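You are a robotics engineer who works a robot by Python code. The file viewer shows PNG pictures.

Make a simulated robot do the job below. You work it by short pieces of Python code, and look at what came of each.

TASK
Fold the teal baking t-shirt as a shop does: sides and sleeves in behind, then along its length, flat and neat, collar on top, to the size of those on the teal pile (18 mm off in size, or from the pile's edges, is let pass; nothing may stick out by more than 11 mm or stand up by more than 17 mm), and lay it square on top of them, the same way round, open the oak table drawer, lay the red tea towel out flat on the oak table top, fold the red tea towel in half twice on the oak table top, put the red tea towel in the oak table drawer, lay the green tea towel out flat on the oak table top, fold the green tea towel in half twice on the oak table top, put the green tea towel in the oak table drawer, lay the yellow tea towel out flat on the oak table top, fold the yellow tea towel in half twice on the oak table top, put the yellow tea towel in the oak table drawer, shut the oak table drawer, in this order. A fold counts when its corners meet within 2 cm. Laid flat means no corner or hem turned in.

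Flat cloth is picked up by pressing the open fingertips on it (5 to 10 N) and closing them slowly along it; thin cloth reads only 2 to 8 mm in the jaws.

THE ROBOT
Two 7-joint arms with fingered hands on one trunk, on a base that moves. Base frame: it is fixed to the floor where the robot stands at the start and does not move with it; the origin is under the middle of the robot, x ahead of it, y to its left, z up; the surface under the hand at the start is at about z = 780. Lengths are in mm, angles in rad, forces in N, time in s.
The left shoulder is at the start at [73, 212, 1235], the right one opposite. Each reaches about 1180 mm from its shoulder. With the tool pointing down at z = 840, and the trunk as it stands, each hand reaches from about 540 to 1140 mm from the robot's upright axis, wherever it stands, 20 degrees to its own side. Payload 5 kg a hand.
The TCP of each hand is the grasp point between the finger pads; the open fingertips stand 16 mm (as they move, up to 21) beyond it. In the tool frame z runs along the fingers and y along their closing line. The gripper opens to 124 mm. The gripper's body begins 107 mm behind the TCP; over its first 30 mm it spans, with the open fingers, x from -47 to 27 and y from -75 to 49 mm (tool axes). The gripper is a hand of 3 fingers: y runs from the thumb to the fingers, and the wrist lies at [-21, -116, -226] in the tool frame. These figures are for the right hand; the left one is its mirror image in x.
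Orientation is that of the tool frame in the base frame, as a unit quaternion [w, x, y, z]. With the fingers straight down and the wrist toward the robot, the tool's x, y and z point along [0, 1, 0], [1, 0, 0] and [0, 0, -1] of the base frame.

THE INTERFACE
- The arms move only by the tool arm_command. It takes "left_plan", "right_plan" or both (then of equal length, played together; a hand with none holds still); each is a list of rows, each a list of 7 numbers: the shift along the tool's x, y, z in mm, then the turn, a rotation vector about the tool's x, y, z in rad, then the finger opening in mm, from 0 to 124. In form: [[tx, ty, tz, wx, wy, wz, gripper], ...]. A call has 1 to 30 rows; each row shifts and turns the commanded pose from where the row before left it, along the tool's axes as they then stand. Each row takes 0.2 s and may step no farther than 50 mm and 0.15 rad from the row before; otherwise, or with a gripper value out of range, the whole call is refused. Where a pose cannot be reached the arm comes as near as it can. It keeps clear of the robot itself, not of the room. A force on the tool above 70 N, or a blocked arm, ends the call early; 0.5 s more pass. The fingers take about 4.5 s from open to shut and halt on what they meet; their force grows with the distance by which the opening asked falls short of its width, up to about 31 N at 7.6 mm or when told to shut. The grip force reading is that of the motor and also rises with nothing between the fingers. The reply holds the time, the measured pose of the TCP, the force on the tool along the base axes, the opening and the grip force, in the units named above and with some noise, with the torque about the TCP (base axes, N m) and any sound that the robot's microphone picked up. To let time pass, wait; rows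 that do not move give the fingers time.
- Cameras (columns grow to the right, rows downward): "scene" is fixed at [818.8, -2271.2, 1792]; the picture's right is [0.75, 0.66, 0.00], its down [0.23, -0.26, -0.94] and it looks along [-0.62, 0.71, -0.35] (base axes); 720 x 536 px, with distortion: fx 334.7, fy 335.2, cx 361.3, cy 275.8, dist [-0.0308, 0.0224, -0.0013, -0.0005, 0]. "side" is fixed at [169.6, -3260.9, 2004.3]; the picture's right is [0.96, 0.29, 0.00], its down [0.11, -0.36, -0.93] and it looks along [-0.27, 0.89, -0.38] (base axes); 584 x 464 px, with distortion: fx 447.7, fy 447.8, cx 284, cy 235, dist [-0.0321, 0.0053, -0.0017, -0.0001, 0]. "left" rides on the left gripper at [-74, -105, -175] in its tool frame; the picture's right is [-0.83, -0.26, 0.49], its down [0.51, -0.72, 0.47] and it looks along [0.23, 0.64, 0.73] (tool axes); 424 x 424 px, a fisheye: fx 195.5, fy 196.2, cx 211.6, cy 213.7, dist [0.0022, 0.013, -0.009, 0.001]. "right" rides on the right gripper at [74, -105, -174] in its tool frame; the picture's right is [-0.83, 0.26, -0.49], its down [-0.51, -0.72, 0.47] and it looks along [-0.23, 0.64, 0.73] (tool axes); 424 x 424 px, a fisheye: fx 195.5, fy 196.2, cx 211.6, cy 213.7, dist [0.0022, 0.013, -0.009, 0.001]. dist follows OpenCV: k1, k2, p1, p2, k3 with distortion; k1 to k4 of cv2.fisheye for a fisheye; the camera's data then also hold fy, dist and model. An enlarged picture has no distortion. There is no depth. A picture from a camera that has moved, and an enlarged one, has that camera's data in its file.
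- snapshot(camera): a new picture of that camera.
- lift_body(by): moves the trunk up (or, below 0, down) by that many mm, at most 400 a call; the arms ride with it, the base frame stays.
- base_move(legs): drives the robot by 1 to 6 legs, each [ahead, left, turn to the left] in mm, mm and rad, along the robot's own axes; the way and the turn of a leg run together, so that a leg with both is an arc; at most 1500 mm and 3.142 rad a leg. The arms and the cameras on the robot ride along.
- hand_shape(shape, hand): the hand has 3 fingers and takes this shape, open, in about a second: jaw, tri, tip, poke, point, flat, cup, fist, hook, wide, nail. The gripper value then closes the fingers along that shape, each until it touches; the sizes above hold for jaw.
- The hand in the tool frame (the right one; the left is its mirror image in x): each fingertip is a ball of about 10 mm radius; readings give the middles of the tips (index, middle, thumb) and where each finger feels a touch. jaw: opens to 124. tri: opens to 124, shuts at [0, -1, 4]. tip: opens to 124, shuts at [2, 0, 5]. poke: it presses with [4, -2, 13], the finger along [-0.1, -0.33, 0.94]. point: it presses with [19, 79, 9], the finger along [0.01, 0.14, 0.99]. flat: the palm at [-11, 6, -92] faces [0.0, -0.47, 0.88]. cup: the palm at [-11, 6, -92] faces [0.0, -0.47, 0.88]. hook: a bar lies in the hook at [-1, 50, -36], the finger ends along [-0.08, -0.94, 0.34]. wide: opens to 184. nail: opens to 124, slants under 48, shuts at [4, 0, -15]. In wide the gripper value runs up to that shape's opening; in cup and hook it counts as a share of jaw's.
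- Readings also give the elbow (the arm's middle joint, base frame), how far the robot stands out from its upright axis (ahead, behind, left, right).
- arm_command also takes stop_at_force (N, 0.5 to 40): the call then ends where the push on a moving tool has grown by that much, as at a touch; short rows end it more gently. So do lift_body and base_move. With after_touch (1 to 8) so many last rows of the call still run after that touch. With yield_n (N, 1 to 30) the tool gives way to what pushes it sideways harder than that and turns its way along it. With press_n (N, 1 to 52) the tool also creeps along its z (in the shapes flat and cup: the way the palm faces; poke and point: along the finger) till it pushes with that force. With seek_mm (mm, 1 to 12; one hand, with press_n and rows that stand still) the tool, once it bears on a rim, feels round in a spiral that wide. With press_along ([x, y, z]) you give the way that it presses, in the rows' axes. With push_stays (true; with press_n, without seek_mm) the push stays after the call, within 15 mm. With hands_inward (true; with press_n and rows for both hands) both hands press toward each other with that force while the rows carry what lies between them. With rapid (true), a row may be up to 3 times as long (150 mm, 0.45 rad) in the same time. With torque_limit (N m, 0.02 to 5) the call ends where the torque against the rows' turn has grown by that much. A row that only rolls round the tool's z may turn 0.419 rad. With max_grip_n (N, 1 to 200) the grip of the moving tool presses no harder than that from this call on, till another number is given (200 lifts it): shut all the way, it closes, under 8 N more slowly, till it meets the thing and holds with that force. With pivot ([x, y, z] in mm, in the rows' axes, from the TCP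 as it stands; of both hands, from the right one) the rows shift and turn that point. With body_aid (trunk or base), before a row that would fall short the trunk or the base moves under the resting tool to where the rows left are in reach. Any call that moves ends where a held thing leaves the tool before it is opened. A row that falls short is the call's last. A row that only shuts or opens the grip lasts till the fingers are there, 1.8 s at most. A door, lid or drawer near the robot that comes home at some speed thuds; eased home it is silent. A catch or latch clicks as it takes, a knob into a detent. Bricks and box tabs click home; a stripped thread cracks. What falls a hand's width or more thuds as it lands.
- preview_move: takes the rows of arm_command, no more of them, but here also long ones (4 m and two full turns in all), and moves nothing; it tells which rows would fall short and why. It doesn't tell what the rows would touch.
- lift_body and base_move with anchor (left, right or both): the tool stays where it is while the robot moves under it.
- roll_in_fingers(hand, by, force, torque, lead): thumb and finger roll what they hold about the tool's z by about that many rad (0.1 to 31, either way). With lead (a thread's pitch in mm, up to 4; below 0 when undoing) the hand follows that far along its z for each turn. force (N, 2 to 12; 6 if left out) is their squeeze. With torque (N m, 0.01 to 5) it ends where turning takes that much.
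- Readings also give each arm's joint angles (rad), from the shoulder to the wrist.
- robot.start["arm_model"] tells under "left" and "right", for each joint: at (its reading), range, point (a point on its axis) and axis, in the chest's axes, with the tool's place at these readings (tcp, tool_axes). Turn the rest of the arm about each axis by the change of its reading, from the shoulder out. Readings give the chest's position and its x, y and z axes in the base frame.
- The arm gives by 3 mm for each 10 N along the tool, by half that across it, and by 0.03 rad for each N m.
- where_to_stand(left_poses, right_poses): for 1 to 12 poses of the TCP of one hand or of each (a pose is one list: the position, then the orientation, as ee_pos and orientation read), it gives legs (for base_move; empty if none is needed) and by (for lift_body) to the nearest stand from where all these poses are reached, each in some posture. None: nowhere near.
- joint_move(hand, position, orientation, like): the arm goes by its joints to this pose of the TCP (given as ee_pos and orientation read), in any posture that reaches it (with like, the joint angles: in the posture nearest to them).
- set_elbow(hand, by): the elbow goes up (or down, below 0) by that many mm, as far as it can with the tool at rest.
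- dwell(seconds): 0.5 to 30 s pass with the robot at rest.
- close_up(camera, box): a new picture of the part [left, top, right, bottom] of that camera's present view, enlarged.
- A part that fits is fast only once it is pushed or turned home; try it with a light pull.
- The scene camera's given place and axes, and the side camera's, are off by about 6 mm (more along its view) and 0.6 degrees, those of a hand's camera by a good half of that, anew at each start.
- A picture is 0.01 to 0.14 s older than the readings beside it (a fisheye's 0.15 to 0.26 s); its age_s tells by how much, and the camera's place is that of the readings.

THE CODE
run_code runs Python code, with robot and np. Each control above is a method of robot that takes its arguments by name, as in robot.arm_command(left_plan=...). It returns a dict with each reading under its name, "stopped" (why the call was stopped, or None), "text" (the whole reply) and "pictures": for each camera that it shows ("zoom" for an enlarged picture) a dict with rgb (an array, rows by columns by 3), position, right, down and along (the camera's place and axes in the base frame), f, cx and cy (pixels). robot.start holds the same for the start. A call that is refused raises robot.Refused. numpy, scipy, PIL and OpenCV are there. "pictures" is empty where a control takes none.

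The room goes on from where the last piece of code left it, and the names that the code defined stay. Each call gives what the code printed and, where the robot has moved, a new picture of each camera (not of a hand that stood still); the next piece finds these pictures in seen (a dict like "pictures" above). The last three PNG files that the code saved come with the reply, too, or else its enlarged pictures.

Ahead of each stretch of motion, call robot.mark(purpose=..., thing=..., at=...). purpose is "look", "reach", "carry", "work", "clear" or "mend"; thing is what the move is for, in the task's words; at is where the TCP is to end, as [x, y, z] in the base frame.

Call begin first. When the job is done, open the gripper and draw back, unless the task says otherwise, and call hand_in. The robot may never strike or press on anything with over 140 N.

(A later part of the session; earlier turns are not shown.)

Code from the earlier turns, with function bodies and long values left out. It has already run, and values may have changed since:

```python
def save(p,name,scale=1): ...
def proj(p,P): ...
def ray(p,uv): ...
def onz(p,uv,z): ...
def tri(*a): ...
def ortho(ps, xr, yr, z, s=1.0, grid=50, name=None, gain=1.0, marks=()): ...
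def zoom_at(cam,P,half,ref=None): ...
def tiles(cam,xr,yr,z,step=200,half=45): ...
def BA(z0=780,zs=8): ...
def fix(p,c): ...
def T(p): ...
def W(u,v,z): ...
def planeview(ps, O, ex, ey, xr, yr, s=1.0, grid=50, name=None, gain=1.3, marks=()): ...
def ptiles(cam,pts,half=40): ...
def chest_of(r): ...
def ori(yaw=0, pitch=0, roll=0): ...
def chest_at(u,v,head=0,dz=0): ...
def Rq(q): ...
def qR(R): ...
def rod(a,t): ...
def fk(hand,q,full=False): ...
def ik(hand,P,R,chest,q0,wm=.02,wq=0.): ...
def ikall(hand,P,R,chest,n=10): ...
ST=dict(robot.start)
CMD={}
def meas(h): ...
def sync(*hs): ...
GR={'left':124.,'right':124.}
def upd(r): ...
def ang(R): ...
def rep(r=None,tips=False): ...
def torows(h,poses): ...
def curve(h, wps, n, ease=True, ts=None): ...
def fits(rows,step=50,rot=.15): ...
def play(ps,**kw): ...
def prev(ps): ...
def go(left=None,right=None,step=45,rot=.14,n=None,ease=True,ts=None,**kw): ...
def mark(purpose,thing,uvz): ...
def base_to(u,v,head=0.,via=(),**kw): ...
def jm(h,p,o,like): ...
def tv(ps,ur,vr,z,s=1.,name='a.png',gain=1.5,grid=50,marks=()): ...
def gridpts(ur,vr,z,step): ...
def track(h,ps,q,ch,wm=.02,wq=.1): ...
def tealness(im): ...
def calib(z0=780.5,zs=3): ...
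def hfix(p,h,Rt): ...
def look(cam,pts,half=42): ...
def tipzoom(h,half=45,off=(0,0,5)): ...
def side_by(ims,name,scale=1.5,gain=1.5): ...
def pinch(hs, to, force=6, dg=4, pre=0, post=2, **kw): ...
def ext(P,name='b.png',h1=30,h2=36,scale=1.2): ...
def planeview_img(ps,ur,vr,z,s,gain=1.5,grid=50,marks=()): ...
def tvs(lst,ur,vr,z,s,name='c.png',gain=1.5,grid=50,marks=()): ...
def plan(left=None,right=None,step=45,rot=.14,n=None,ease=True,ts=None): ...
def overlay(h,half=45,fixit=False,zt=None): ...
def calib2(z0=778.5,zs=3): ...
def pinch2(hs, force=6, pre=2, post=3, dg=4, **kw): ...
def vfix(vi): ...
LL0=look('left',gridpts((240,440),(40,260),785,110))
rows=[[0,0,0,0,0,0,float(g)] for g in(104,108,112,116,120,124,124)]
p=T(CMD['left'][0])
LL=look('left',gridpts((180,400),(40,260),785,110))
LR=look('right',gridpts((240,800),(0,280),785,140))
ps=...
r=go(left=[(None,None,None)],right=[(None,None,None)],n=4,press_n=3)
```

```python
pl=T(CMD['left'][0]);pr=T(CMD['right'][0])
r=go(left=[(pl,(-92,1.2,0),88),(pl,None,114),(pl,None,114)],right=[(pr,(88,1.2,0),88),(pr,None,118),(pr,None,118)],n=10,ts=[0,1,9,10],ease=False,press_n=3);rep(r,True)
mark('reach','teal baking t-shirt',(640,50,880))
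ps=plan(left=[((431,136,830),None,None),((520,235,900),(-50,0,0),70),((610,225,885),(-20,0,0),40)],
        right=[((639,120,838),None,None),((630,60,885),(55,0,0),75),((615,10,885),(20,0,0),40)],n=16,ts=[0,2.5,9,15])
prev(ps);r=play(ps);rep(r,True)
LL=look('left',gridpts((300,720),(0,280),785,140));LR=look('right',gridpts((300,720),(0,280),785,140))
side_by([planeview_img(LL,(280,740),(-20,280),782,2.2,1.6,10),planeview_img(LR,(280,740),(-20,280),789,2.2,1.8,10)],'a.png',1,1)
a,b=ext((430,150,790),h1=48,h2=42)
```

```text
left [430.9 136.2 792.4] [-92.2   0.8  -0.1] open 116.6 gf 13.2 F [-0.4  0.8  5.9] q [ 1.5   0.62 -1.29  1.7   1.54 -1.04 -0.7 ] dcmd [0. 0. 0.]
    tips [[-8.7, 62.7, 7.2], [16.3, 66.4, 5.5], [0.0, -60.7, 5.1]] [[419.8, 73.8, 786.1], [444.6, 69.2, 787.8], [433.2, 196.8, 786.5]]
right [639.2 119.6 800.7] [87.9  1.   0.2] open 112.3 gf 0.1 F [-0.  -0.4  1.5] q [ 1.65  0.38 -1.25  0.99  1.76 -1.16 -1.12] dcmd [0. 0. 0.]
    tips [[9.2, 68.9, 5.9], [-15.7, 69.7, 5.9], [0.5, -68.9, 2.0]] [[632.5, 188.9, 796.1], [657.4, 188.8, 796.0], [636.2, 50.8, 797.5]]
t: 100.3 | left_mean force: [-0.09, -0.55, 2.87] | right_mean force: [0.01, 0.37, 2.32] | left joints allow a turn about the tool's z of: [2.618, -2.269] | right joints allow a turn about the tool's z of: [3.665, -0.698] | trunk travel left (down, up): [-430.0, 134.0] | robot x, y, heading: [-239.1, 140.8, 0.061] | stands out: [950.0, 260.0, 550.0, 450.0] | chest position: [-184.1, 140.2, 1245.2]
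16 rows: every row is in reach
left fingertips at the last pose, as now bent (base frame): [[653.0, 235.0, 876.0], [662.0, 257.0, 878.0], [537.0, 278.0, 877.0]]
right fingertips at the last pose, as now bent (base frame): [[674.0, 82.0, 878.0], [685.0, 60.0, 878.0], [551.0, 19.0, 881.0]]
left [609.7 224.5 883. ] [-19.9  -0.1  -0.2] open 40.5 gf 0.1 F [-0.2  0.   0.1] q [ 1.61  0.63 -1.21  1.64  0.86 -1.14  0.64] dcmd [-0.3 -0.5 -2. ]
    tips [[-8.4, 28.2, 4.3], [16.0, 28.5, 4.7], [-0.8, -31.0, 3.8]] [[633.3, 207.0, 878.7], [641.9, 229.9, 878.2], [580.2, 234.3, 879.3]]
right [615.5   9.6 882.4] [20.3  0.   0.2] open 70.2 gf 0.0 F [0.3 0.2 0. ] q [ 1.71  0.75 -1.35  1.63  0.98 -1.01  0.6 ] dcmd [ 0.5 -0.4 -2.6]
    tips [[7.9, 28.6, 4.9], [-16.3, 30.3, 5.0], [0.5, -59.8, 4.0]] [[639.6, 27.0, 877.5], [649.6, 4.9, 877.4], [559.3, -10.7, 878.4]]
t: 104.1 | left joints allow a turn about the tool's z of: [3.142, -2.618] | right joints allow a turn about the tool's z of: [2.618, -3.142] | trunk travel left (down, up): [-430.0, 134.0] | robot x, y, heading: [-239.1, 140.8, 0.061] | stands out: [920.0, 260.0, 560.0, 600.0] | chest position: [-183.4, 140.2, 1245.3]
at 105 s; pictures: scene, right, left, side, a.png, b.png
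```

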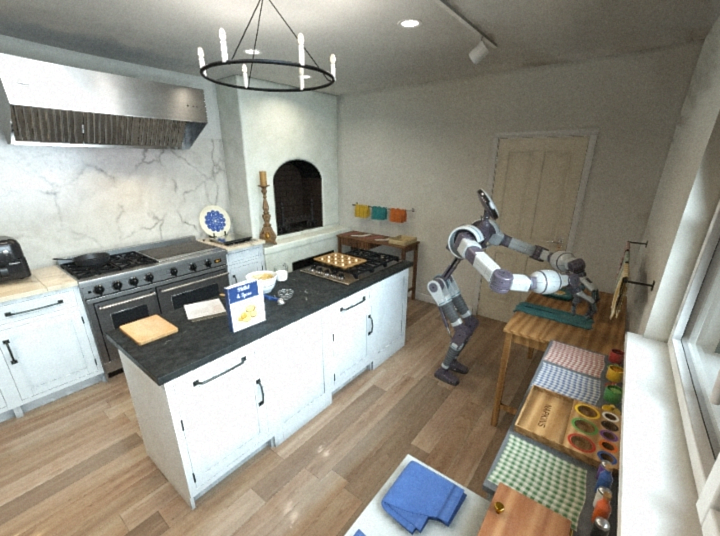

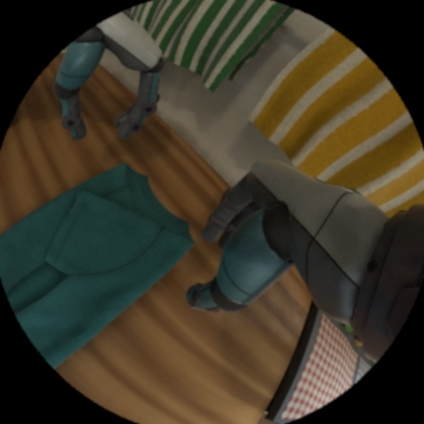

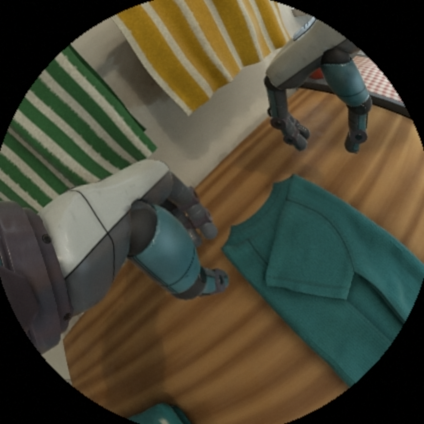

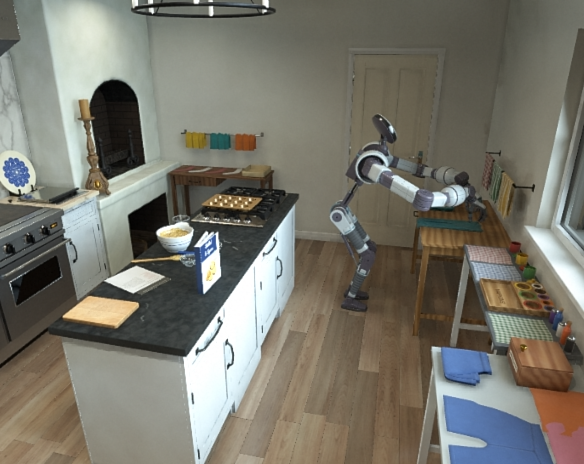

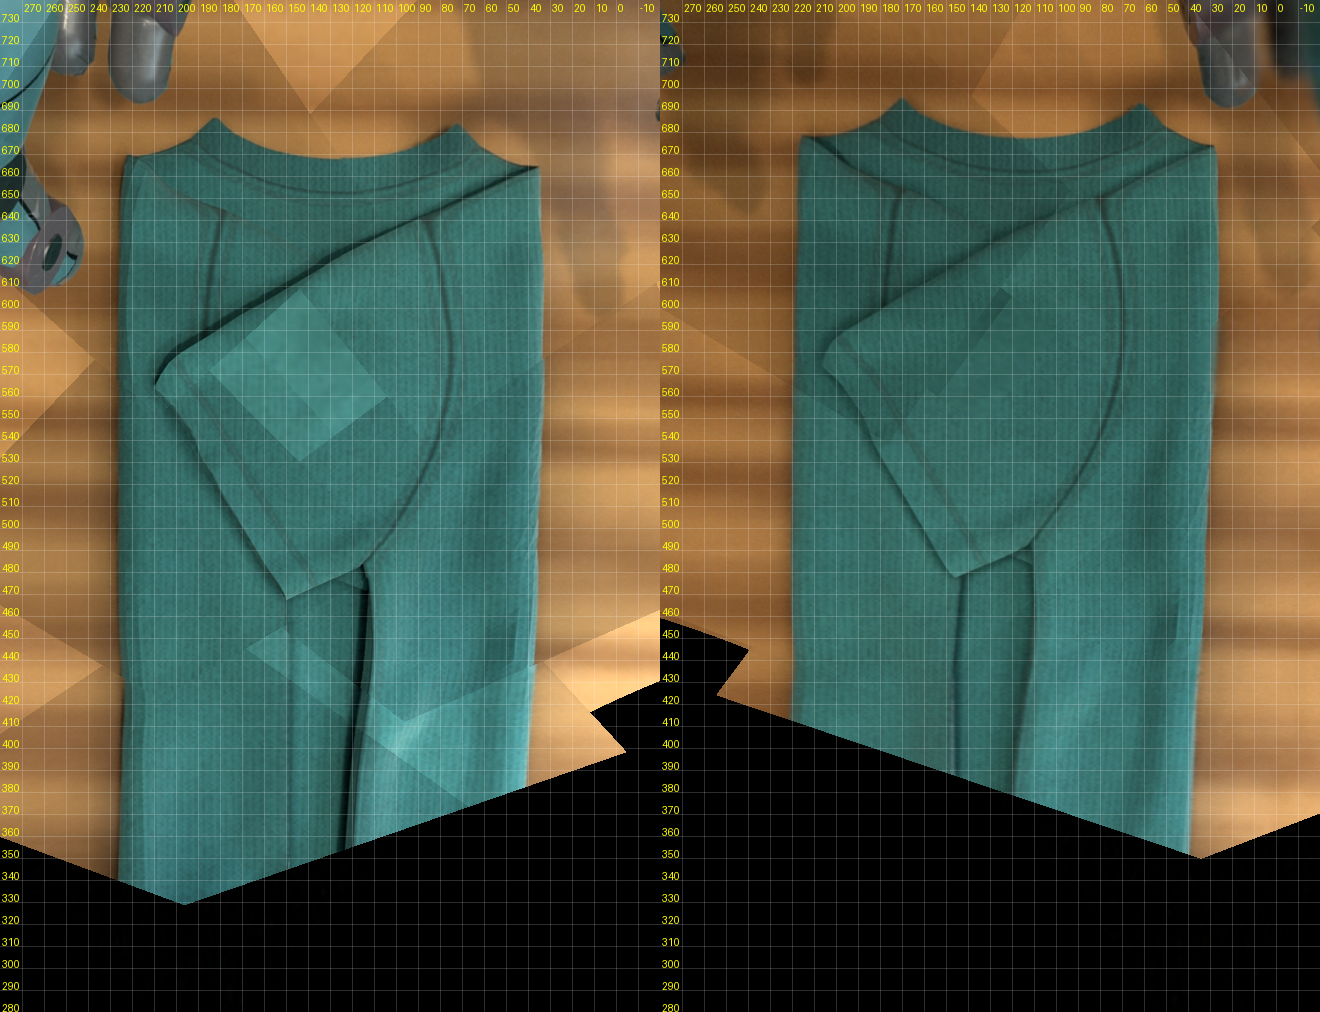

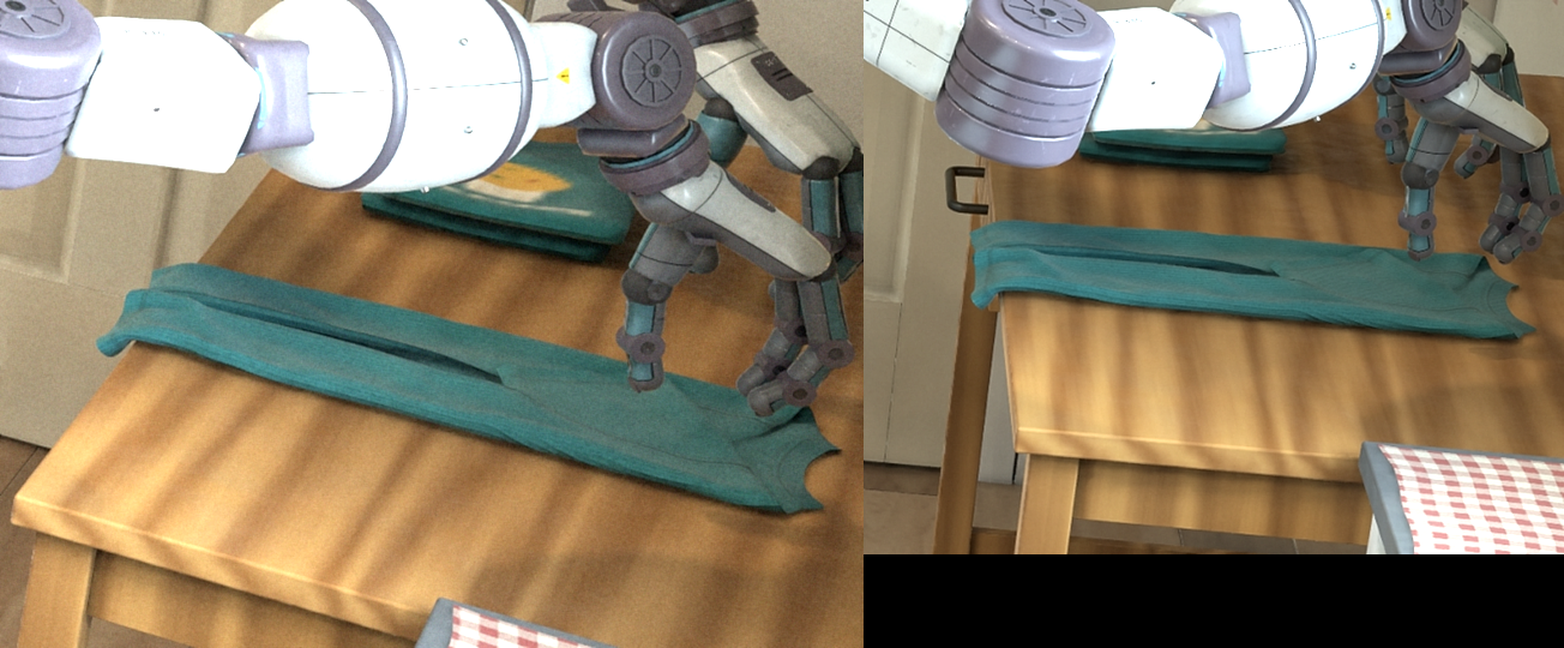

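```python
sync()
def seq(h,wps,ch,q):
    out=[]
    for p,o in wps:
        s=ik(h,W(*p),ori(*o),ch,q,.02,.02);s=ik(h,W(*p),ori(*o),ch,s[0],.02,0.002);q=s[0];out.append(s)
        print('   ',p,o,q.round(2),'err',round(s[1]),round(s[2],2),'mg',round(s[4],2),'elb',T(s[3][3]).round(-1))
    return q
for bu in(-230,-350):
    print(bu);seq('left',[((654,202,790),(-15,0,0)),((434,205,965),(-15,25,0)),((310,210,915),(-15,45,0)),((232,213,812),(-15,65,0)),((213,213,780),(-15,90,0)),((213,213,770),(-15,105,0)),((330,213,1000),(-15,30,0))],chest_at(bu,144),ST['left_joint angles'])
prev(plan(left=[((654,202,795),(-15,0,0),32)],right=[((662,47,802),(15,0,0),32)]))
prev(plan(left=[((434,205,965),(-15,25,0),32),((232,213,812),(-15,65,0),32),((213,213,780),(-15,90,0),32)],right=[((440,50,965),(15,25,0),32),((236,58,812),(15,65,0),32),((217,58,780),(15,90,0),32)]))
```

```text
-230
    (654, 202, 790) (-15, 0, 0) [ 1.52  0.5  -1.2   1.42  0.72 -1.05  0.66] err 0 0.0 mg 0.9 elb [ 220.  560. 1020.]
    (434, 205, 965) (-15, 25, 0) [ 1.36  0.84 -1.11  2.34  0.24 -1.27  1.12] err 0 0.0 mg 0.17 elb [ 120.  690. 1030.]
    (310, 210, 915) (-15, 45, 0) [ 0.49  0.75 -0.75  2.5  -0.59 -0.93  1.07] err 9 0.03 mg 0.01 elb [-130.  670.  870.]
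    (232, 213, 812) (-15, 65, 0) [ 0.32  0.84 -1.    2.25 -1.66 -0.95  1.89] err 0 0.0 mg 0.26 elb [-190.  690.  890.]
    (213, 213, 780) (-15, 90, 0) [ 0.54  0.77 -1.31  1.9  -2.12 -1.41  2.23] err 0 0.0 mg 0.59 elb [-120.  660.  870.]
    (213, 213, 770) (-15, 105, 0) [ 0.6   0.67 -1.32  1.68 -2.3  -1.64  2.34] err 0 0.0 mg 0.37 elb [-100.  630.  840.]
    (330, 213, 1000) (-15, 30, 0) [ 1.61  0.95 -1.37  2.5   0.28 -1.3   1.31] err 38 0.11 mg 0.01 elb [ 120.  730. 1110.]
-350
    (654, 202, 790) (-15, 0, 0) [ 1.62  0.28 -1.16  0.9   0.86 -0.91  0.36] err 0 0.0 mg 0.68 elb [ 160.  460. 1050.]
    (434, 205, 965) (-15, 25, 0) [ 1.41  0.74 -1.05  2.05  0.33 -1.12  0.97] err 0 0.0 mg 0.47 elb [  30.  650. 1020.]
    (310, 210, 915) (-15, 45, 0) [ 0.7   0.67 -0.69  2.31 -0.33 -0.88  0.95] err 0 0.0 mg 0.2 elb [-170.  640.  860.]
    (232, 213, 812) (-15, 65, 0) [ 0.44  0.73 -0.85  2.12 -1.52 -0.75  1.88] err 0 0.0 mg 0.39 elb [-270.  650.  860.]
    (213, 213, 780) (-15, 90, 0) [ 0.73  0.72 -1.3   1.77 -1.99 -1.34  2.31] err 0 0.0 mg 0.66 elb [-170.  650.  870.]
    (213, 213, 770) (-15, 105, 0) [ 0.77  0.61 -1.32  1.54 -2.17 -1.59  2.44] err 0 0.0 mg 0.41 elb [-150.  600.  840.]
    (330, 213, 1000) (-15, 30, 0) [ 1.39  0.87 -1.09  2.35  0.2  -1.23  1.13] err 0 0.0 mg 0.17 elb [  -0.  700. 1040.]
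3 rows: every row is in reach
left fingertips at the last pose, as now bent (base frame): [[668.0, 227.0, 791.0], [674.0, 249.0, 790.0], [611.0, 247.0, 791.0]]
right fingertips at the last pose, as now bent (base frame): [[684.0, 103.0, 798.0], [691.0, 80.0, 798.0], [623.0, 74.0, 799.0]]
18 rows: every row is in reach
left fingertips at the last pose, as now bent (base frame): [[203.0, 217.0, 807.0], [208.0, 239.0, 808.0], [204.0, 225.0, 747.0]]
right fingertips at the last pose, as now bent (base frame): [[216.0, 81.0, 809.0], [224.0, 58.0, 809.0], [218.0, 73.0, 743.0]]
at 105 s; pictures: scene, side
```

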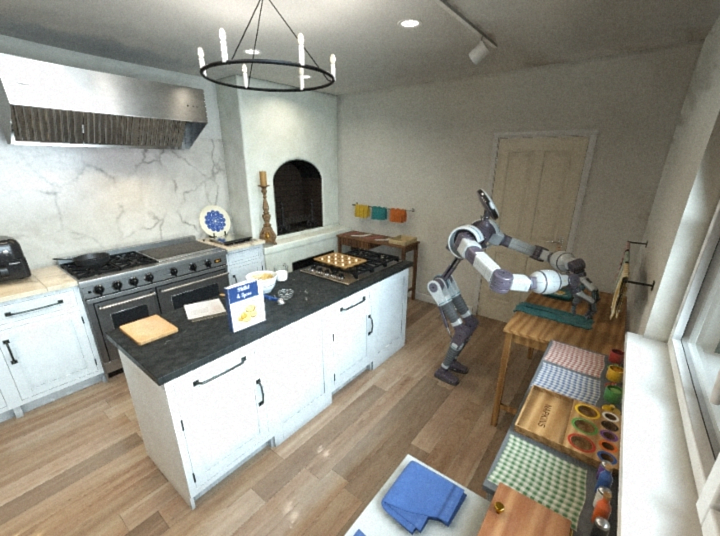

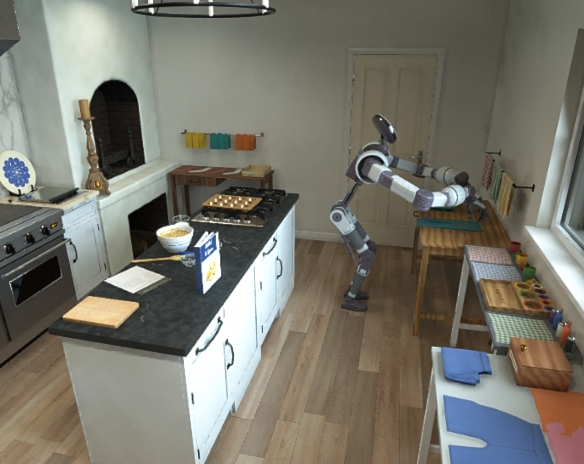

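```python
mark('reach','teal baking t-shirt',(654,202,792))
r=go(left=[((652,204,825),(-15,0,0),32),((654,202,794),None,32)],right=[((660,44,830),(15,0,0),32),((662,47,802),None,32)],n=8,ts=[0,2,3.2])
r=go(left=[(None,None,None)],right=[(None,None,None)],n=5,press_n=6);rep(r,True)
side_by([tipzoom('left',50,(0,0,15)),tipzoom('right',50,(0,0,15))],'a.png',1.8,1.8)
```

```text
left [653.8 202.3 790.9] [-15.1  -0.1   0.2] open 31.7 gf 0.2 F [0.7 0.2 5.7] q [ 1.55  0.5  -1.24  1.41  0.73 -1.04  0.69] dcmd [0. 0. 0.]
    tips [[-7.2, 26.3, 5.2], [16.5, 26.2, 5.6], [0.1, -25.7, 2.9]] [[677.4, 188.5, 785.6], [683.4, 211.4, 785.3], [629.1, 209.1, 788.0]]
right [663.1  48.2 800.8] [15.1  0.1  0.1] open 25.3 gf 1.4 F [ 1.1 -0.4  6.2] q [ 1.65  0.59 -1.38  1.41  0.85 -0.94  0.69] dcmd [0. 0. 0.]
    tips [[8.1, 20.7, 3.8], [-14.9, 20.4, 4.6], [0.0, -18.9, 1.4]] [[680.9, 61.4, 797.0], [686.6, 39.2, 796.2], [644.8, 43.3, 799.4]]
t: 108.1 | left_mean force: [0.36, 0.06, 3.45] | right_mean force: [0.51, -0.21, 3.71] | left joints allow a turn about the tool's z of: [1.745, -1.745] | right joints allow a turn about the tool's z of: [1.745, -1.745] | trunk travel left (down, up): [-430.0, 134.0] | robot x, y, heading: [-239.1, 140.8, 0.061] | stands out: [960.0, 260.0, 500.0, 540.0] | chest position: [-184.5, 140.3, 1244.1]
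at 108 s; pictures: scene, right, left, side, a.png
```

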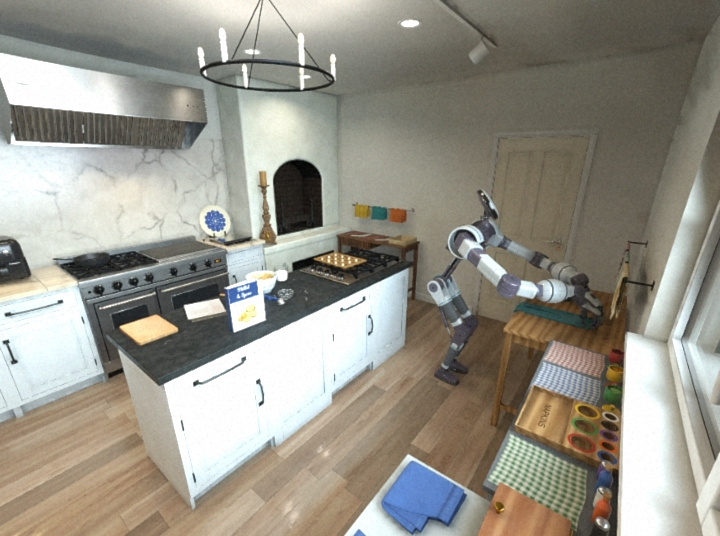

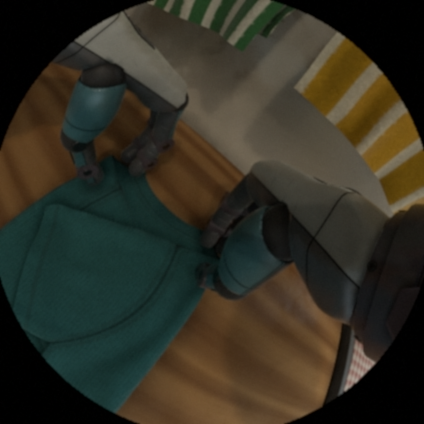

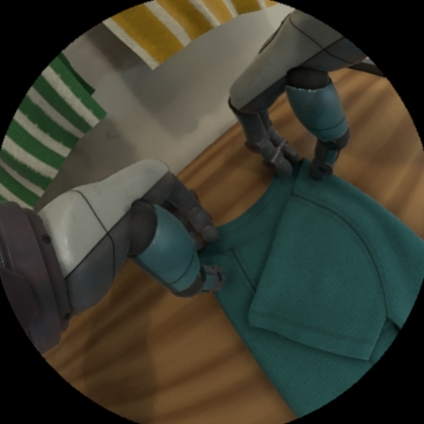

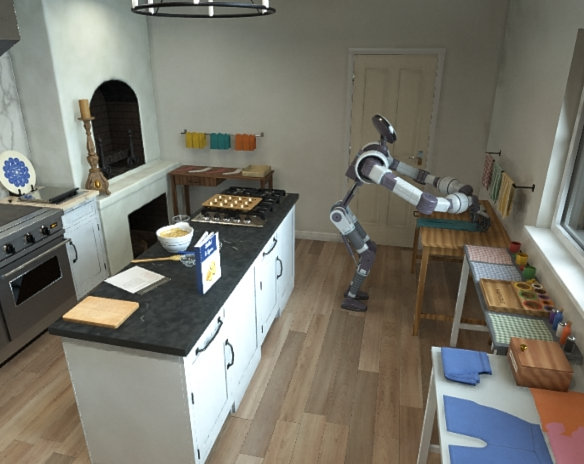

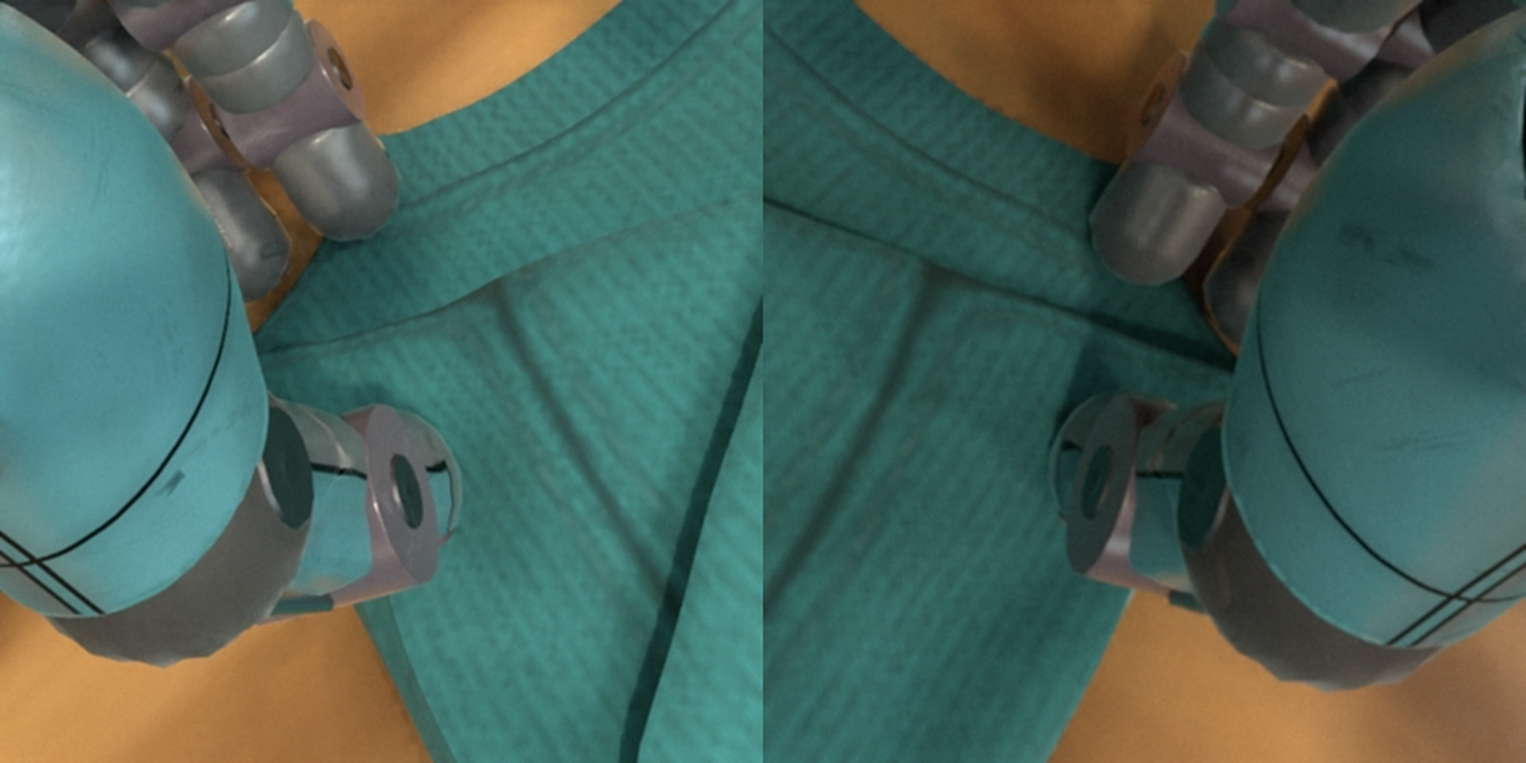

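```python
mark('work','teal baking t-shirt',(628,204,830))
r=pinch2({'left':-.5,'right':-.3},pre=0,dg=3.5);rep(r,True)
r=go(left=[((628,205,828),(-15,3,0),0)],right=[((640,46,836),(15,3,0),0)],n=5);rep(r,True)
side_by([tipzoom('left',70,(0,0,25)),tipzoom('right',70,(0,0,25))],'a.png',1.8,1.8)
a,b=ext((560,130,800),h1=30,h2=28)
```

```text
left [640.  204.4 788.7] [-15.1   0.4  -0. ] open 2.1 gf 30.7 F [-0.2 -1.7  5.4] q [ 1.53  0.52 -1.24  1.46  0.71 -1.04  0.71] dcmd [0. 0. 0.]
    tips [[-5.7, 9.3, 3.6], [15.4, 6.4, 1.9], [0.8, -2.4, 0.3]] [[647.6, 196.5, 785.2], [650.3, 217.6, 786.8], [637.9, 205.8, 788.4]]
right [654.5  45.  799.8] [15.2  0.3  0. ] open 4.2 gf 30.8 F [ 0.5 -1.2  6.3] q [ 1.64  0.6  -1.38  1.44  0.84 -0.95  0.7 ] dcmd [0. 0. 0.]
    tips [[11.6, 8.9, 4.5], [-14.9, 7.2, 3.4], [0.7, -4.0, 0.4]] [[660.0, 58.5, 795.3], [665.3, 32.5, 796.4], [650.4, 44.6, 799.4]]
t: 111.0 | left_mean force: [1.11, -0.59, 6.64] | right_mean force: [0.82, -0.44, 6.83] | left joints allow a turn about the tool's z of: [1.92, -2.443] | right joints allow a turn about the tool's z of: [2.443, -1.92] | trunk travel left (down, up): [-430.0, 134.0] | robot x, y, heading: [-239.1, 140.8, 0.061] | stands out: [950.0, 260.0, 510.0, 540.0] | chest position: [-184.4, 140.0, 1244.0]
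STOPPED stopped in row 5 (left hand): the held thing left the tool; the commanded pose is now the measured one
left [629.3 206.9 822.6] [-15.    2.6   0.1] open 1.6 gf 31.0 F [-0.5 -0.2 -0.2] q [ 1.53  0.56 -1.22  1.56  0.69 -1.08  0.75] dcmd [0. 0. 0.]
    tips [[-3.9, 8.8, 4.1], [16.5, 4.6, 1.8], [1.6, -1.9, -0.1]] [[636.9, 200.8, 818.9], [638.1, 221.6, 821.0], [627.8, 208.9, 822.6]]
right [641.   46.7 830.3] [14.7  2.5  0. ] open 4.0 gf 30.8 F [ 0.2 -0.2 -0.1] q [ 1.64  0.65 -1.35  1.55  0.79 -0.98  0.76] dcmd [0. 0. 0.]
    tips [[11.6, 8.9, 4.5], [-14.9, 7.2, 3.4], [1.3, -3.7, -0.1]] [[646.9, 60.2, 826.2], [651.9, 34.2, 827.2], [637.1, 47.0, 830.2]]
t: 112.3 | left joints allow a turn about the tool's z of: [2.618, -2.618] | right joints allow a turn about the tool's z of: [2.793, -2.443] | trunk travel left (down, up): [-429.0, 134.0] | robot x, y, heading: [-239.1, 140.8, 0.061] | stands out: [930.0, 260.0, 530.0, 560.0] | chest position: [-183.2, 140.4, 1244.2] | stopped in row 5 (left hand): the held thing left the tool; the commanded pose is now the measured one
at 113 s; pictures: scene, right, left, side, a.png, b.png
```

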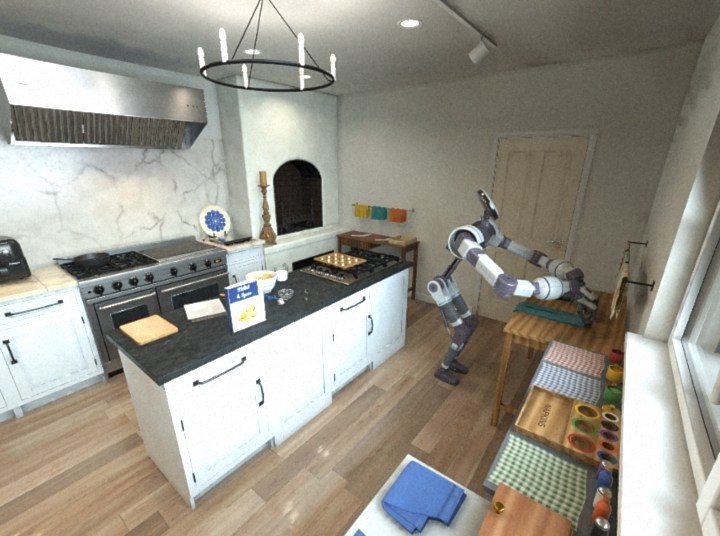

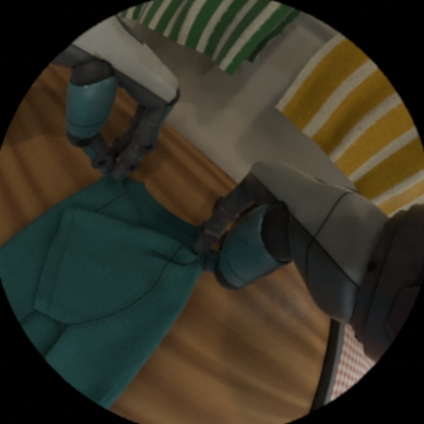

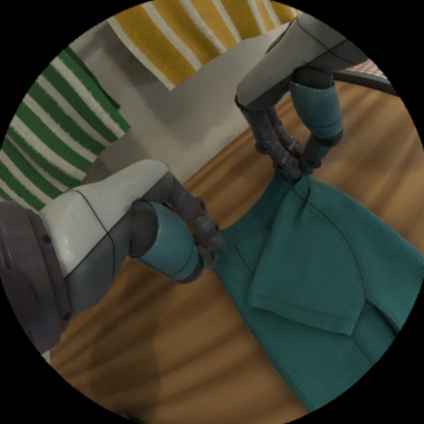

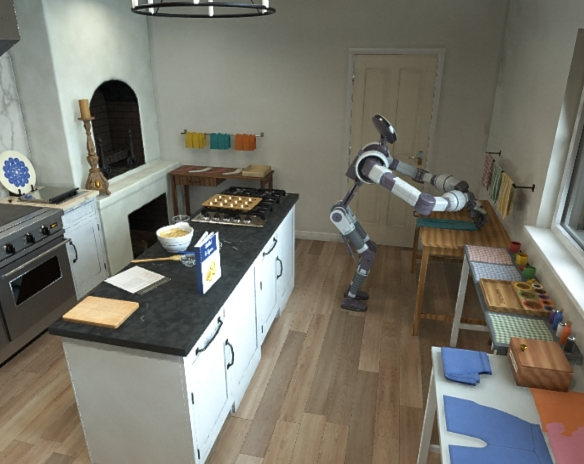

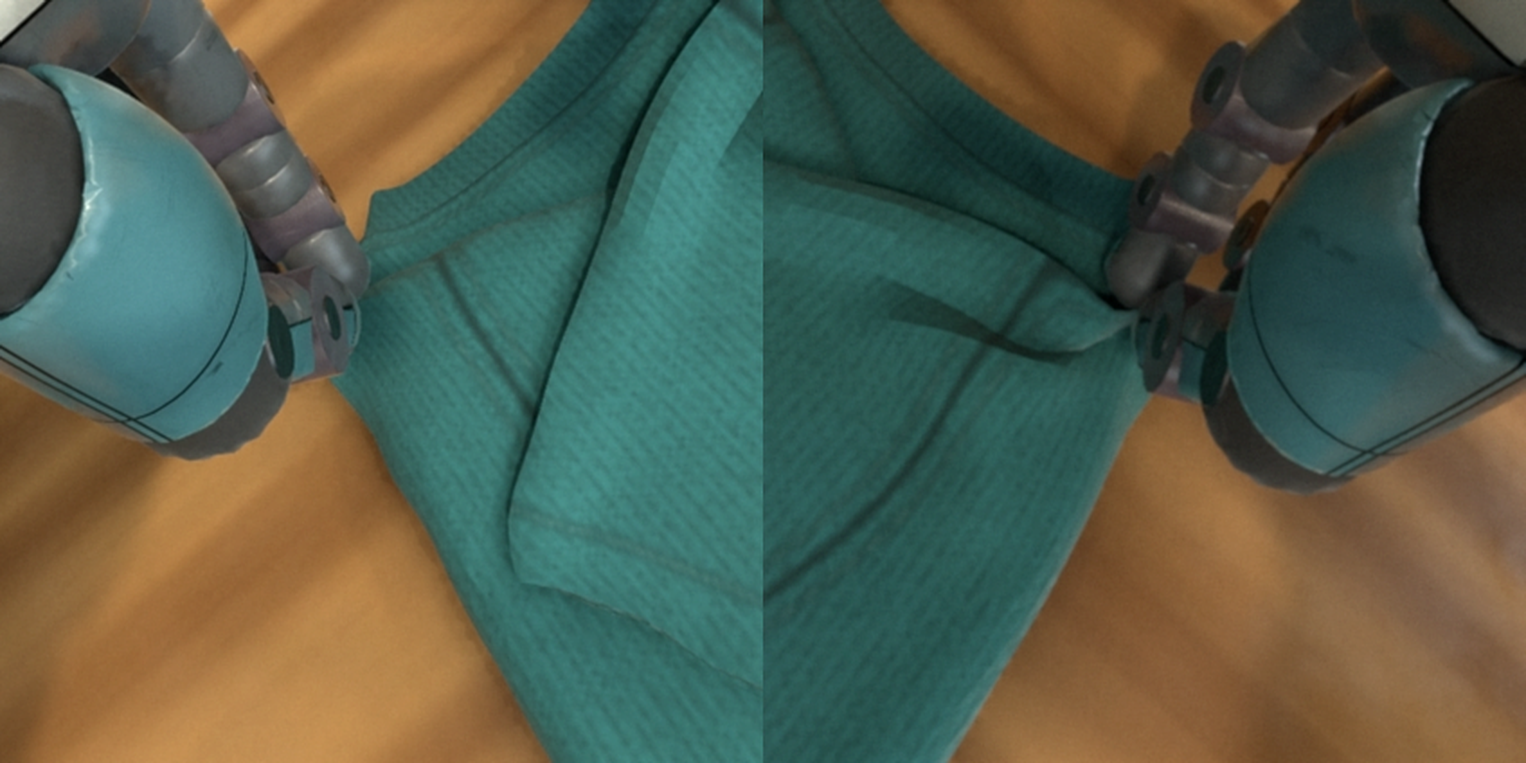

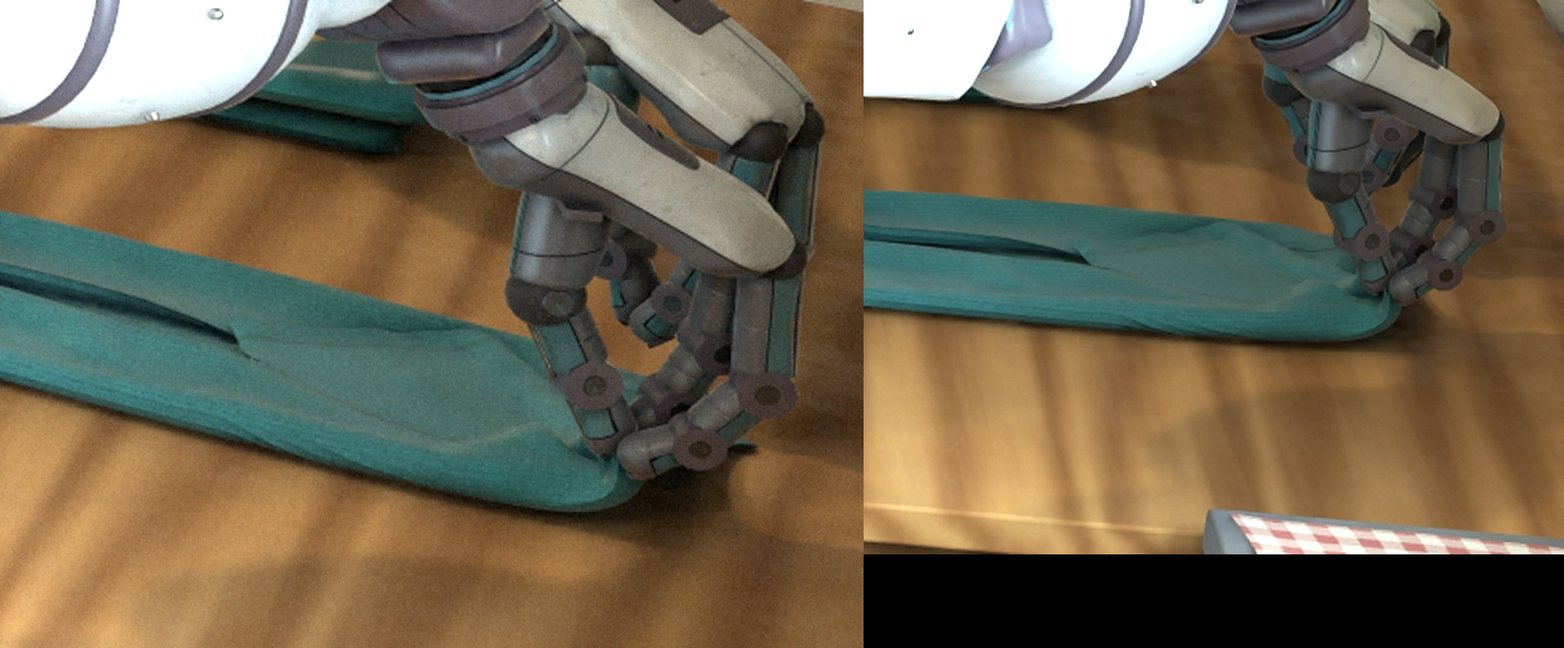

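```python
sync()
mark('mend','teal baking t-shirt',(648,200,810))
r=go(left=[((646,202,816),(-15,2,0),44)],n=8);rep(r,True)
LL=look('left',gridpts((560,720),(120,260),785,80));LR=look('right',gridpts((560,720),(20,260),785,80))
side_by([planeview_img(LL,(540,720),(100,260),780,4,1.6,10),planeview_img(LR,(540,720),(20,260),787,4,1.8,10)],'a.png',1,1)
```

```text
left [646.5 201.5 815.8] [-15.    2.1  -0.3] open 38.1 gf 0.1 F [-0.1 -0.1 -0.1] q [ 1.54  0.53 -1.21  1.49  0.7  -1.06  0.72] dcmd [ 0.5 -0.5 -0.2]
    tips [[-9.5, 30.6, 5.1], [15.8, 30.6, 4.2], [0.6, -31.8, 4.1]] [[673.7, 184.4, 811.9], [680.3, 208.8, 812.7], [616.1, 210.3, 810.5]]
right [641.   46.6 830.3] [14.7  2.5  0. ] open 4.0 gf 30.7 F [ 0.1 -0.3 -0.1] q [ 1.64  0.65 -1.35  1.55  0.79 -0.98  0.76] dcmd [-0.  -0.1  0. ]
    tips [[11.6, 8.9, 4.5], [-14.9, 7.2, 3.4], [1.3, -3.7, -0.1]] [[646.9, 60.1, 826.2], [651.9, 34.1, 827.2], [637.1, 46.9, 830.2]]
t: 114.9 | left joints allow a turn about the tool's z of: [2.094, -2.618] | trunk travel left (down, up): [-429.0, 134.0] | robot x, y, heading: [-239.1, 140.8, 0.061] | stands out: [960.0, 260.0, 520.0, 560.0] | chest position: [-183.0, 140.3, 1244.1]
at 115 s; pictures: scene, left, side, a.png
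```

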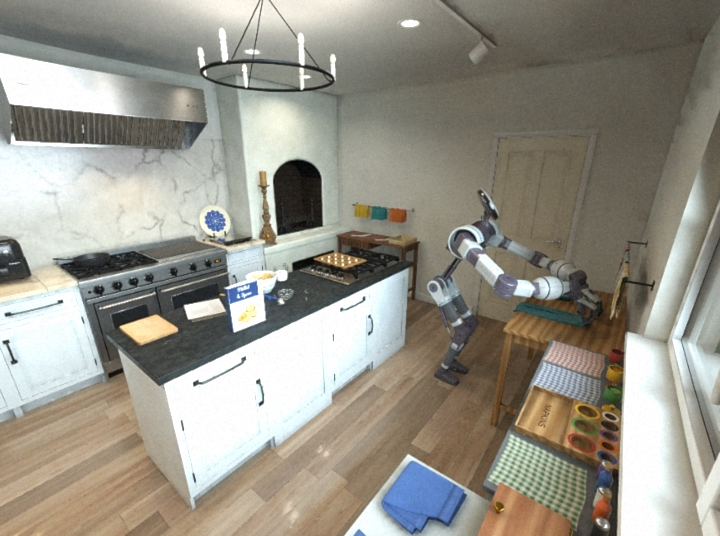

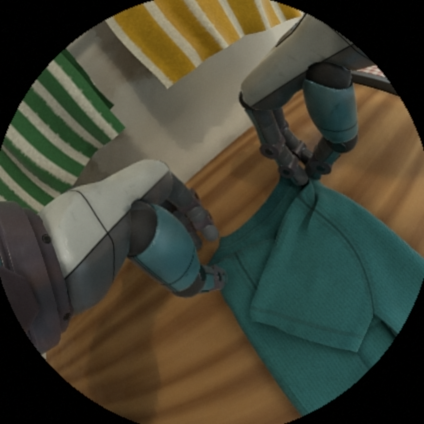

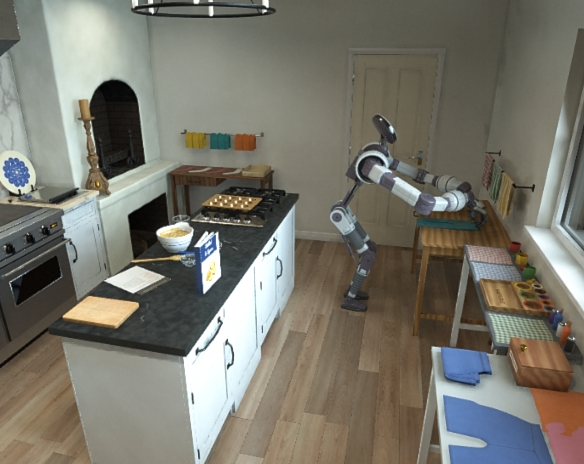

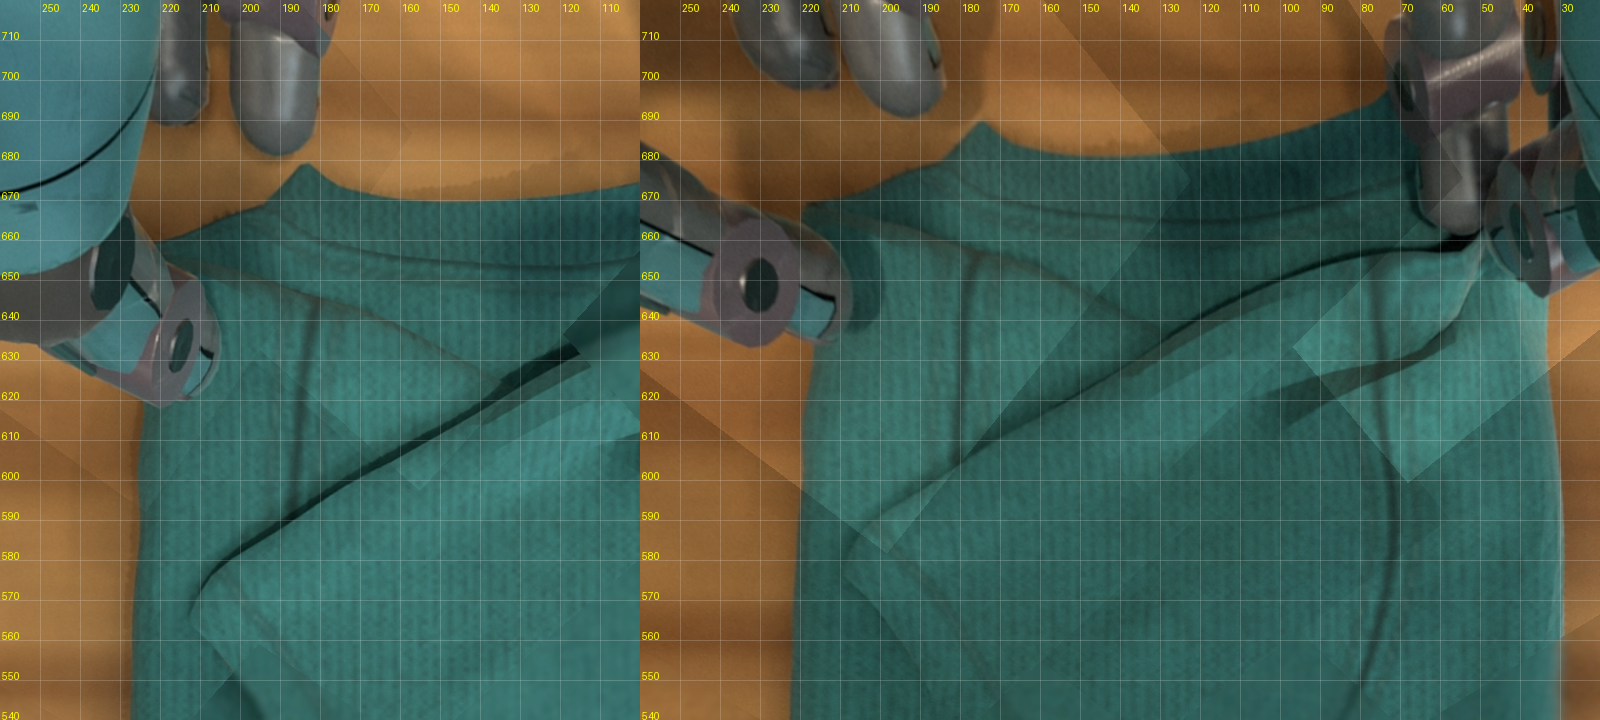

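```python
r=go(left=[((640,197,793),(-15,2,0),44)],n=4)
r=go(left=[(None,None,None)],n=4,press_n=7);rep(r,True)
r=pinch2({'left':-.4},force=7,pre=0,dg=3.5);rep(r,True)
z1=tipzoom('left',50,(0,0,15))
r=go(left=[((618,203,826),(-15,3,0),0)],n=5);rep(r,True)
side_by([z1,tipzoom('left',70,(0,0,25)),zoom_at('right',W(630,200,810),40)],'a.png',1.4,1.8)
```

```text
left [640.1 196.2 792.2] [-15.1   1.8  -0.3] open 44.3 gf 0.0 F [-0.5  1.   6.7] q [ 1.51  0.52 -1.22  1.48  0.68 -1.04  0.73] dcmd [0. 0. 0.]
    tips [[-9.1, 31.6, 4.9], [16.9, 32.1, 4.7], [1.6, -33.4, 2.9]] [[668.3, 179.1, 788.4], [675.6, 204.1, 788.4], [608.3, 206.4, 788.2]]
right [640.3  46.7 830.7] [14.7  2.5  0. ] open 4.0 gf 31.0 F [ 0.2 -0.3 -0.1] q [ 1.64  0.65 -1.35  1.55  0.79 -0.98  0.76] dcmd [-0.7  0.   0.4]
    tips [[11.6, 8.9, 4.5], [-14.9, 7.2, 3.4], [1.3, -3.7, -0.1]] [[646.2, 60.3, 826.6], [651.2, 34.2, 827.6], [636.4, 47.1, 830.6]]
t: 117.4 | left_mean force: [-0.41, 0.69, 4.83] | right_mean force: [0.15, -0.33, -0.12] | left joints allow a turn about the tool's z of: [2.094, -0.873] | trunk travel left (down, up): [-429.0, 134.0] | robot x, y, heading: [-239.1, 140.8, 0.061] | stands out: [960.0, 260.0, 510.0, 560.0] | chest position: [-183.9, 140.1, 1244.0]
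STOPPED stopped in row 10 (right hand): the held thing left the tool; the commanded pose is now the measured one
left [624.3 201.  788.8] [-15.    1.8   0. ] open 10.7 gf 29.0 F [-0.6 -0.3  3.2] q [ 1.49  0.54 -1.22  1.53  0.65 -1.06  0.75] dcmd [0. 0. 0.]
    tips [[-7.7, 12.6, 3.6], [16.0, 10.8, 1.8], [-0.8, -6.0, -0.2]] [[634.6, 190.3, 785.6], [639.0, 213.7, 787.3], [618.3, 201.8, 788.8]]
right [640.7  46.5 830.7] [14.7  2.5  0. ] open 0.0 gf 30.8 F [ 0.1 -0.3  0. ] q [ 1.64  0.65 -1.35  1.55  0.79 -0.98  0.76] dcmd [-0.3 -0.2  0.4]
    tips [[5.9, 0.3, 2.4], [-16.0, 7.7, 3.6], [-6.4, 3.7, -2.7]] [[639.6, 52.3, 828.3], [652.4, 33.0, 827.4], [645.8, 41.2, 833.6]]
t: 119.9 | left_mean force: [-0.21, 0.12, 6.19] | right_mean force: [0.13, -0.27, -0.03] | left joints allow a turn about the tool's z of: [2.269, -0.873] | trunk travel left (down, up): [-429.0, 134.0] | robot x, y, heading: [-239.1, 140.8, 0.061] | stands out: [930.0, 260.0, 520.0, 560.0] | chest position: [-183.5, 139.9, 1243.9] | stopped in row 10 (right hand): the held thing left the tool; the commanded pose is now the measured one
left [618.7 203.4 824.7] [-15.    3.1  -0.2] open 6.1 gf 31.0 F [-0.3  0.  -0.1] q [ 1.5   0.57 -1.19  1.6   0.66 -1.1   0.76] dcmd [ 0.7  0.4 -1.3]
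    tips [[-7.7, 13.1, 3.3], [14.1, 9.9, 3.9], [-0.3, -5.5, 0.4]] [[629.6, 192.5, 822.1], [632.2, 214.4, 821.3], [613.4, 204.5, 824.0]]
right [641.1  46.7 830.6] [14.7  2.5  0. ] open 0.6 gf 22.6 F [ 0.4 -0.2 -0.1] q [ 1.64  0.65 -1.35  1.55  0.79 -0.98  0.76] dcmd [ 0.1 -0.   0.3]
    tips [[10.9, -0.7, 0.6], [-17.0, 6.7, 4.4], [-3.2, 1.5, -2.7]] [[637.7, 57.1, 830.0], [652.1, 32.0, 826.5], [643.3, 44.0, 833.4]]
t: 121.4 | left joints allow a turn about the tool's z of: [3.142, -2.443] | trunk travel left (down, up): [-429.0, 134.0] | robot x, y, heading: [-239.1, 140.8, 0.061] | stands out: [930.0, 260.0, 530.0, 560.0] | chest position: [-183.1, 140.3, 1243.9]
at 121 s; pictures: scene, right, left, side, a.png
```

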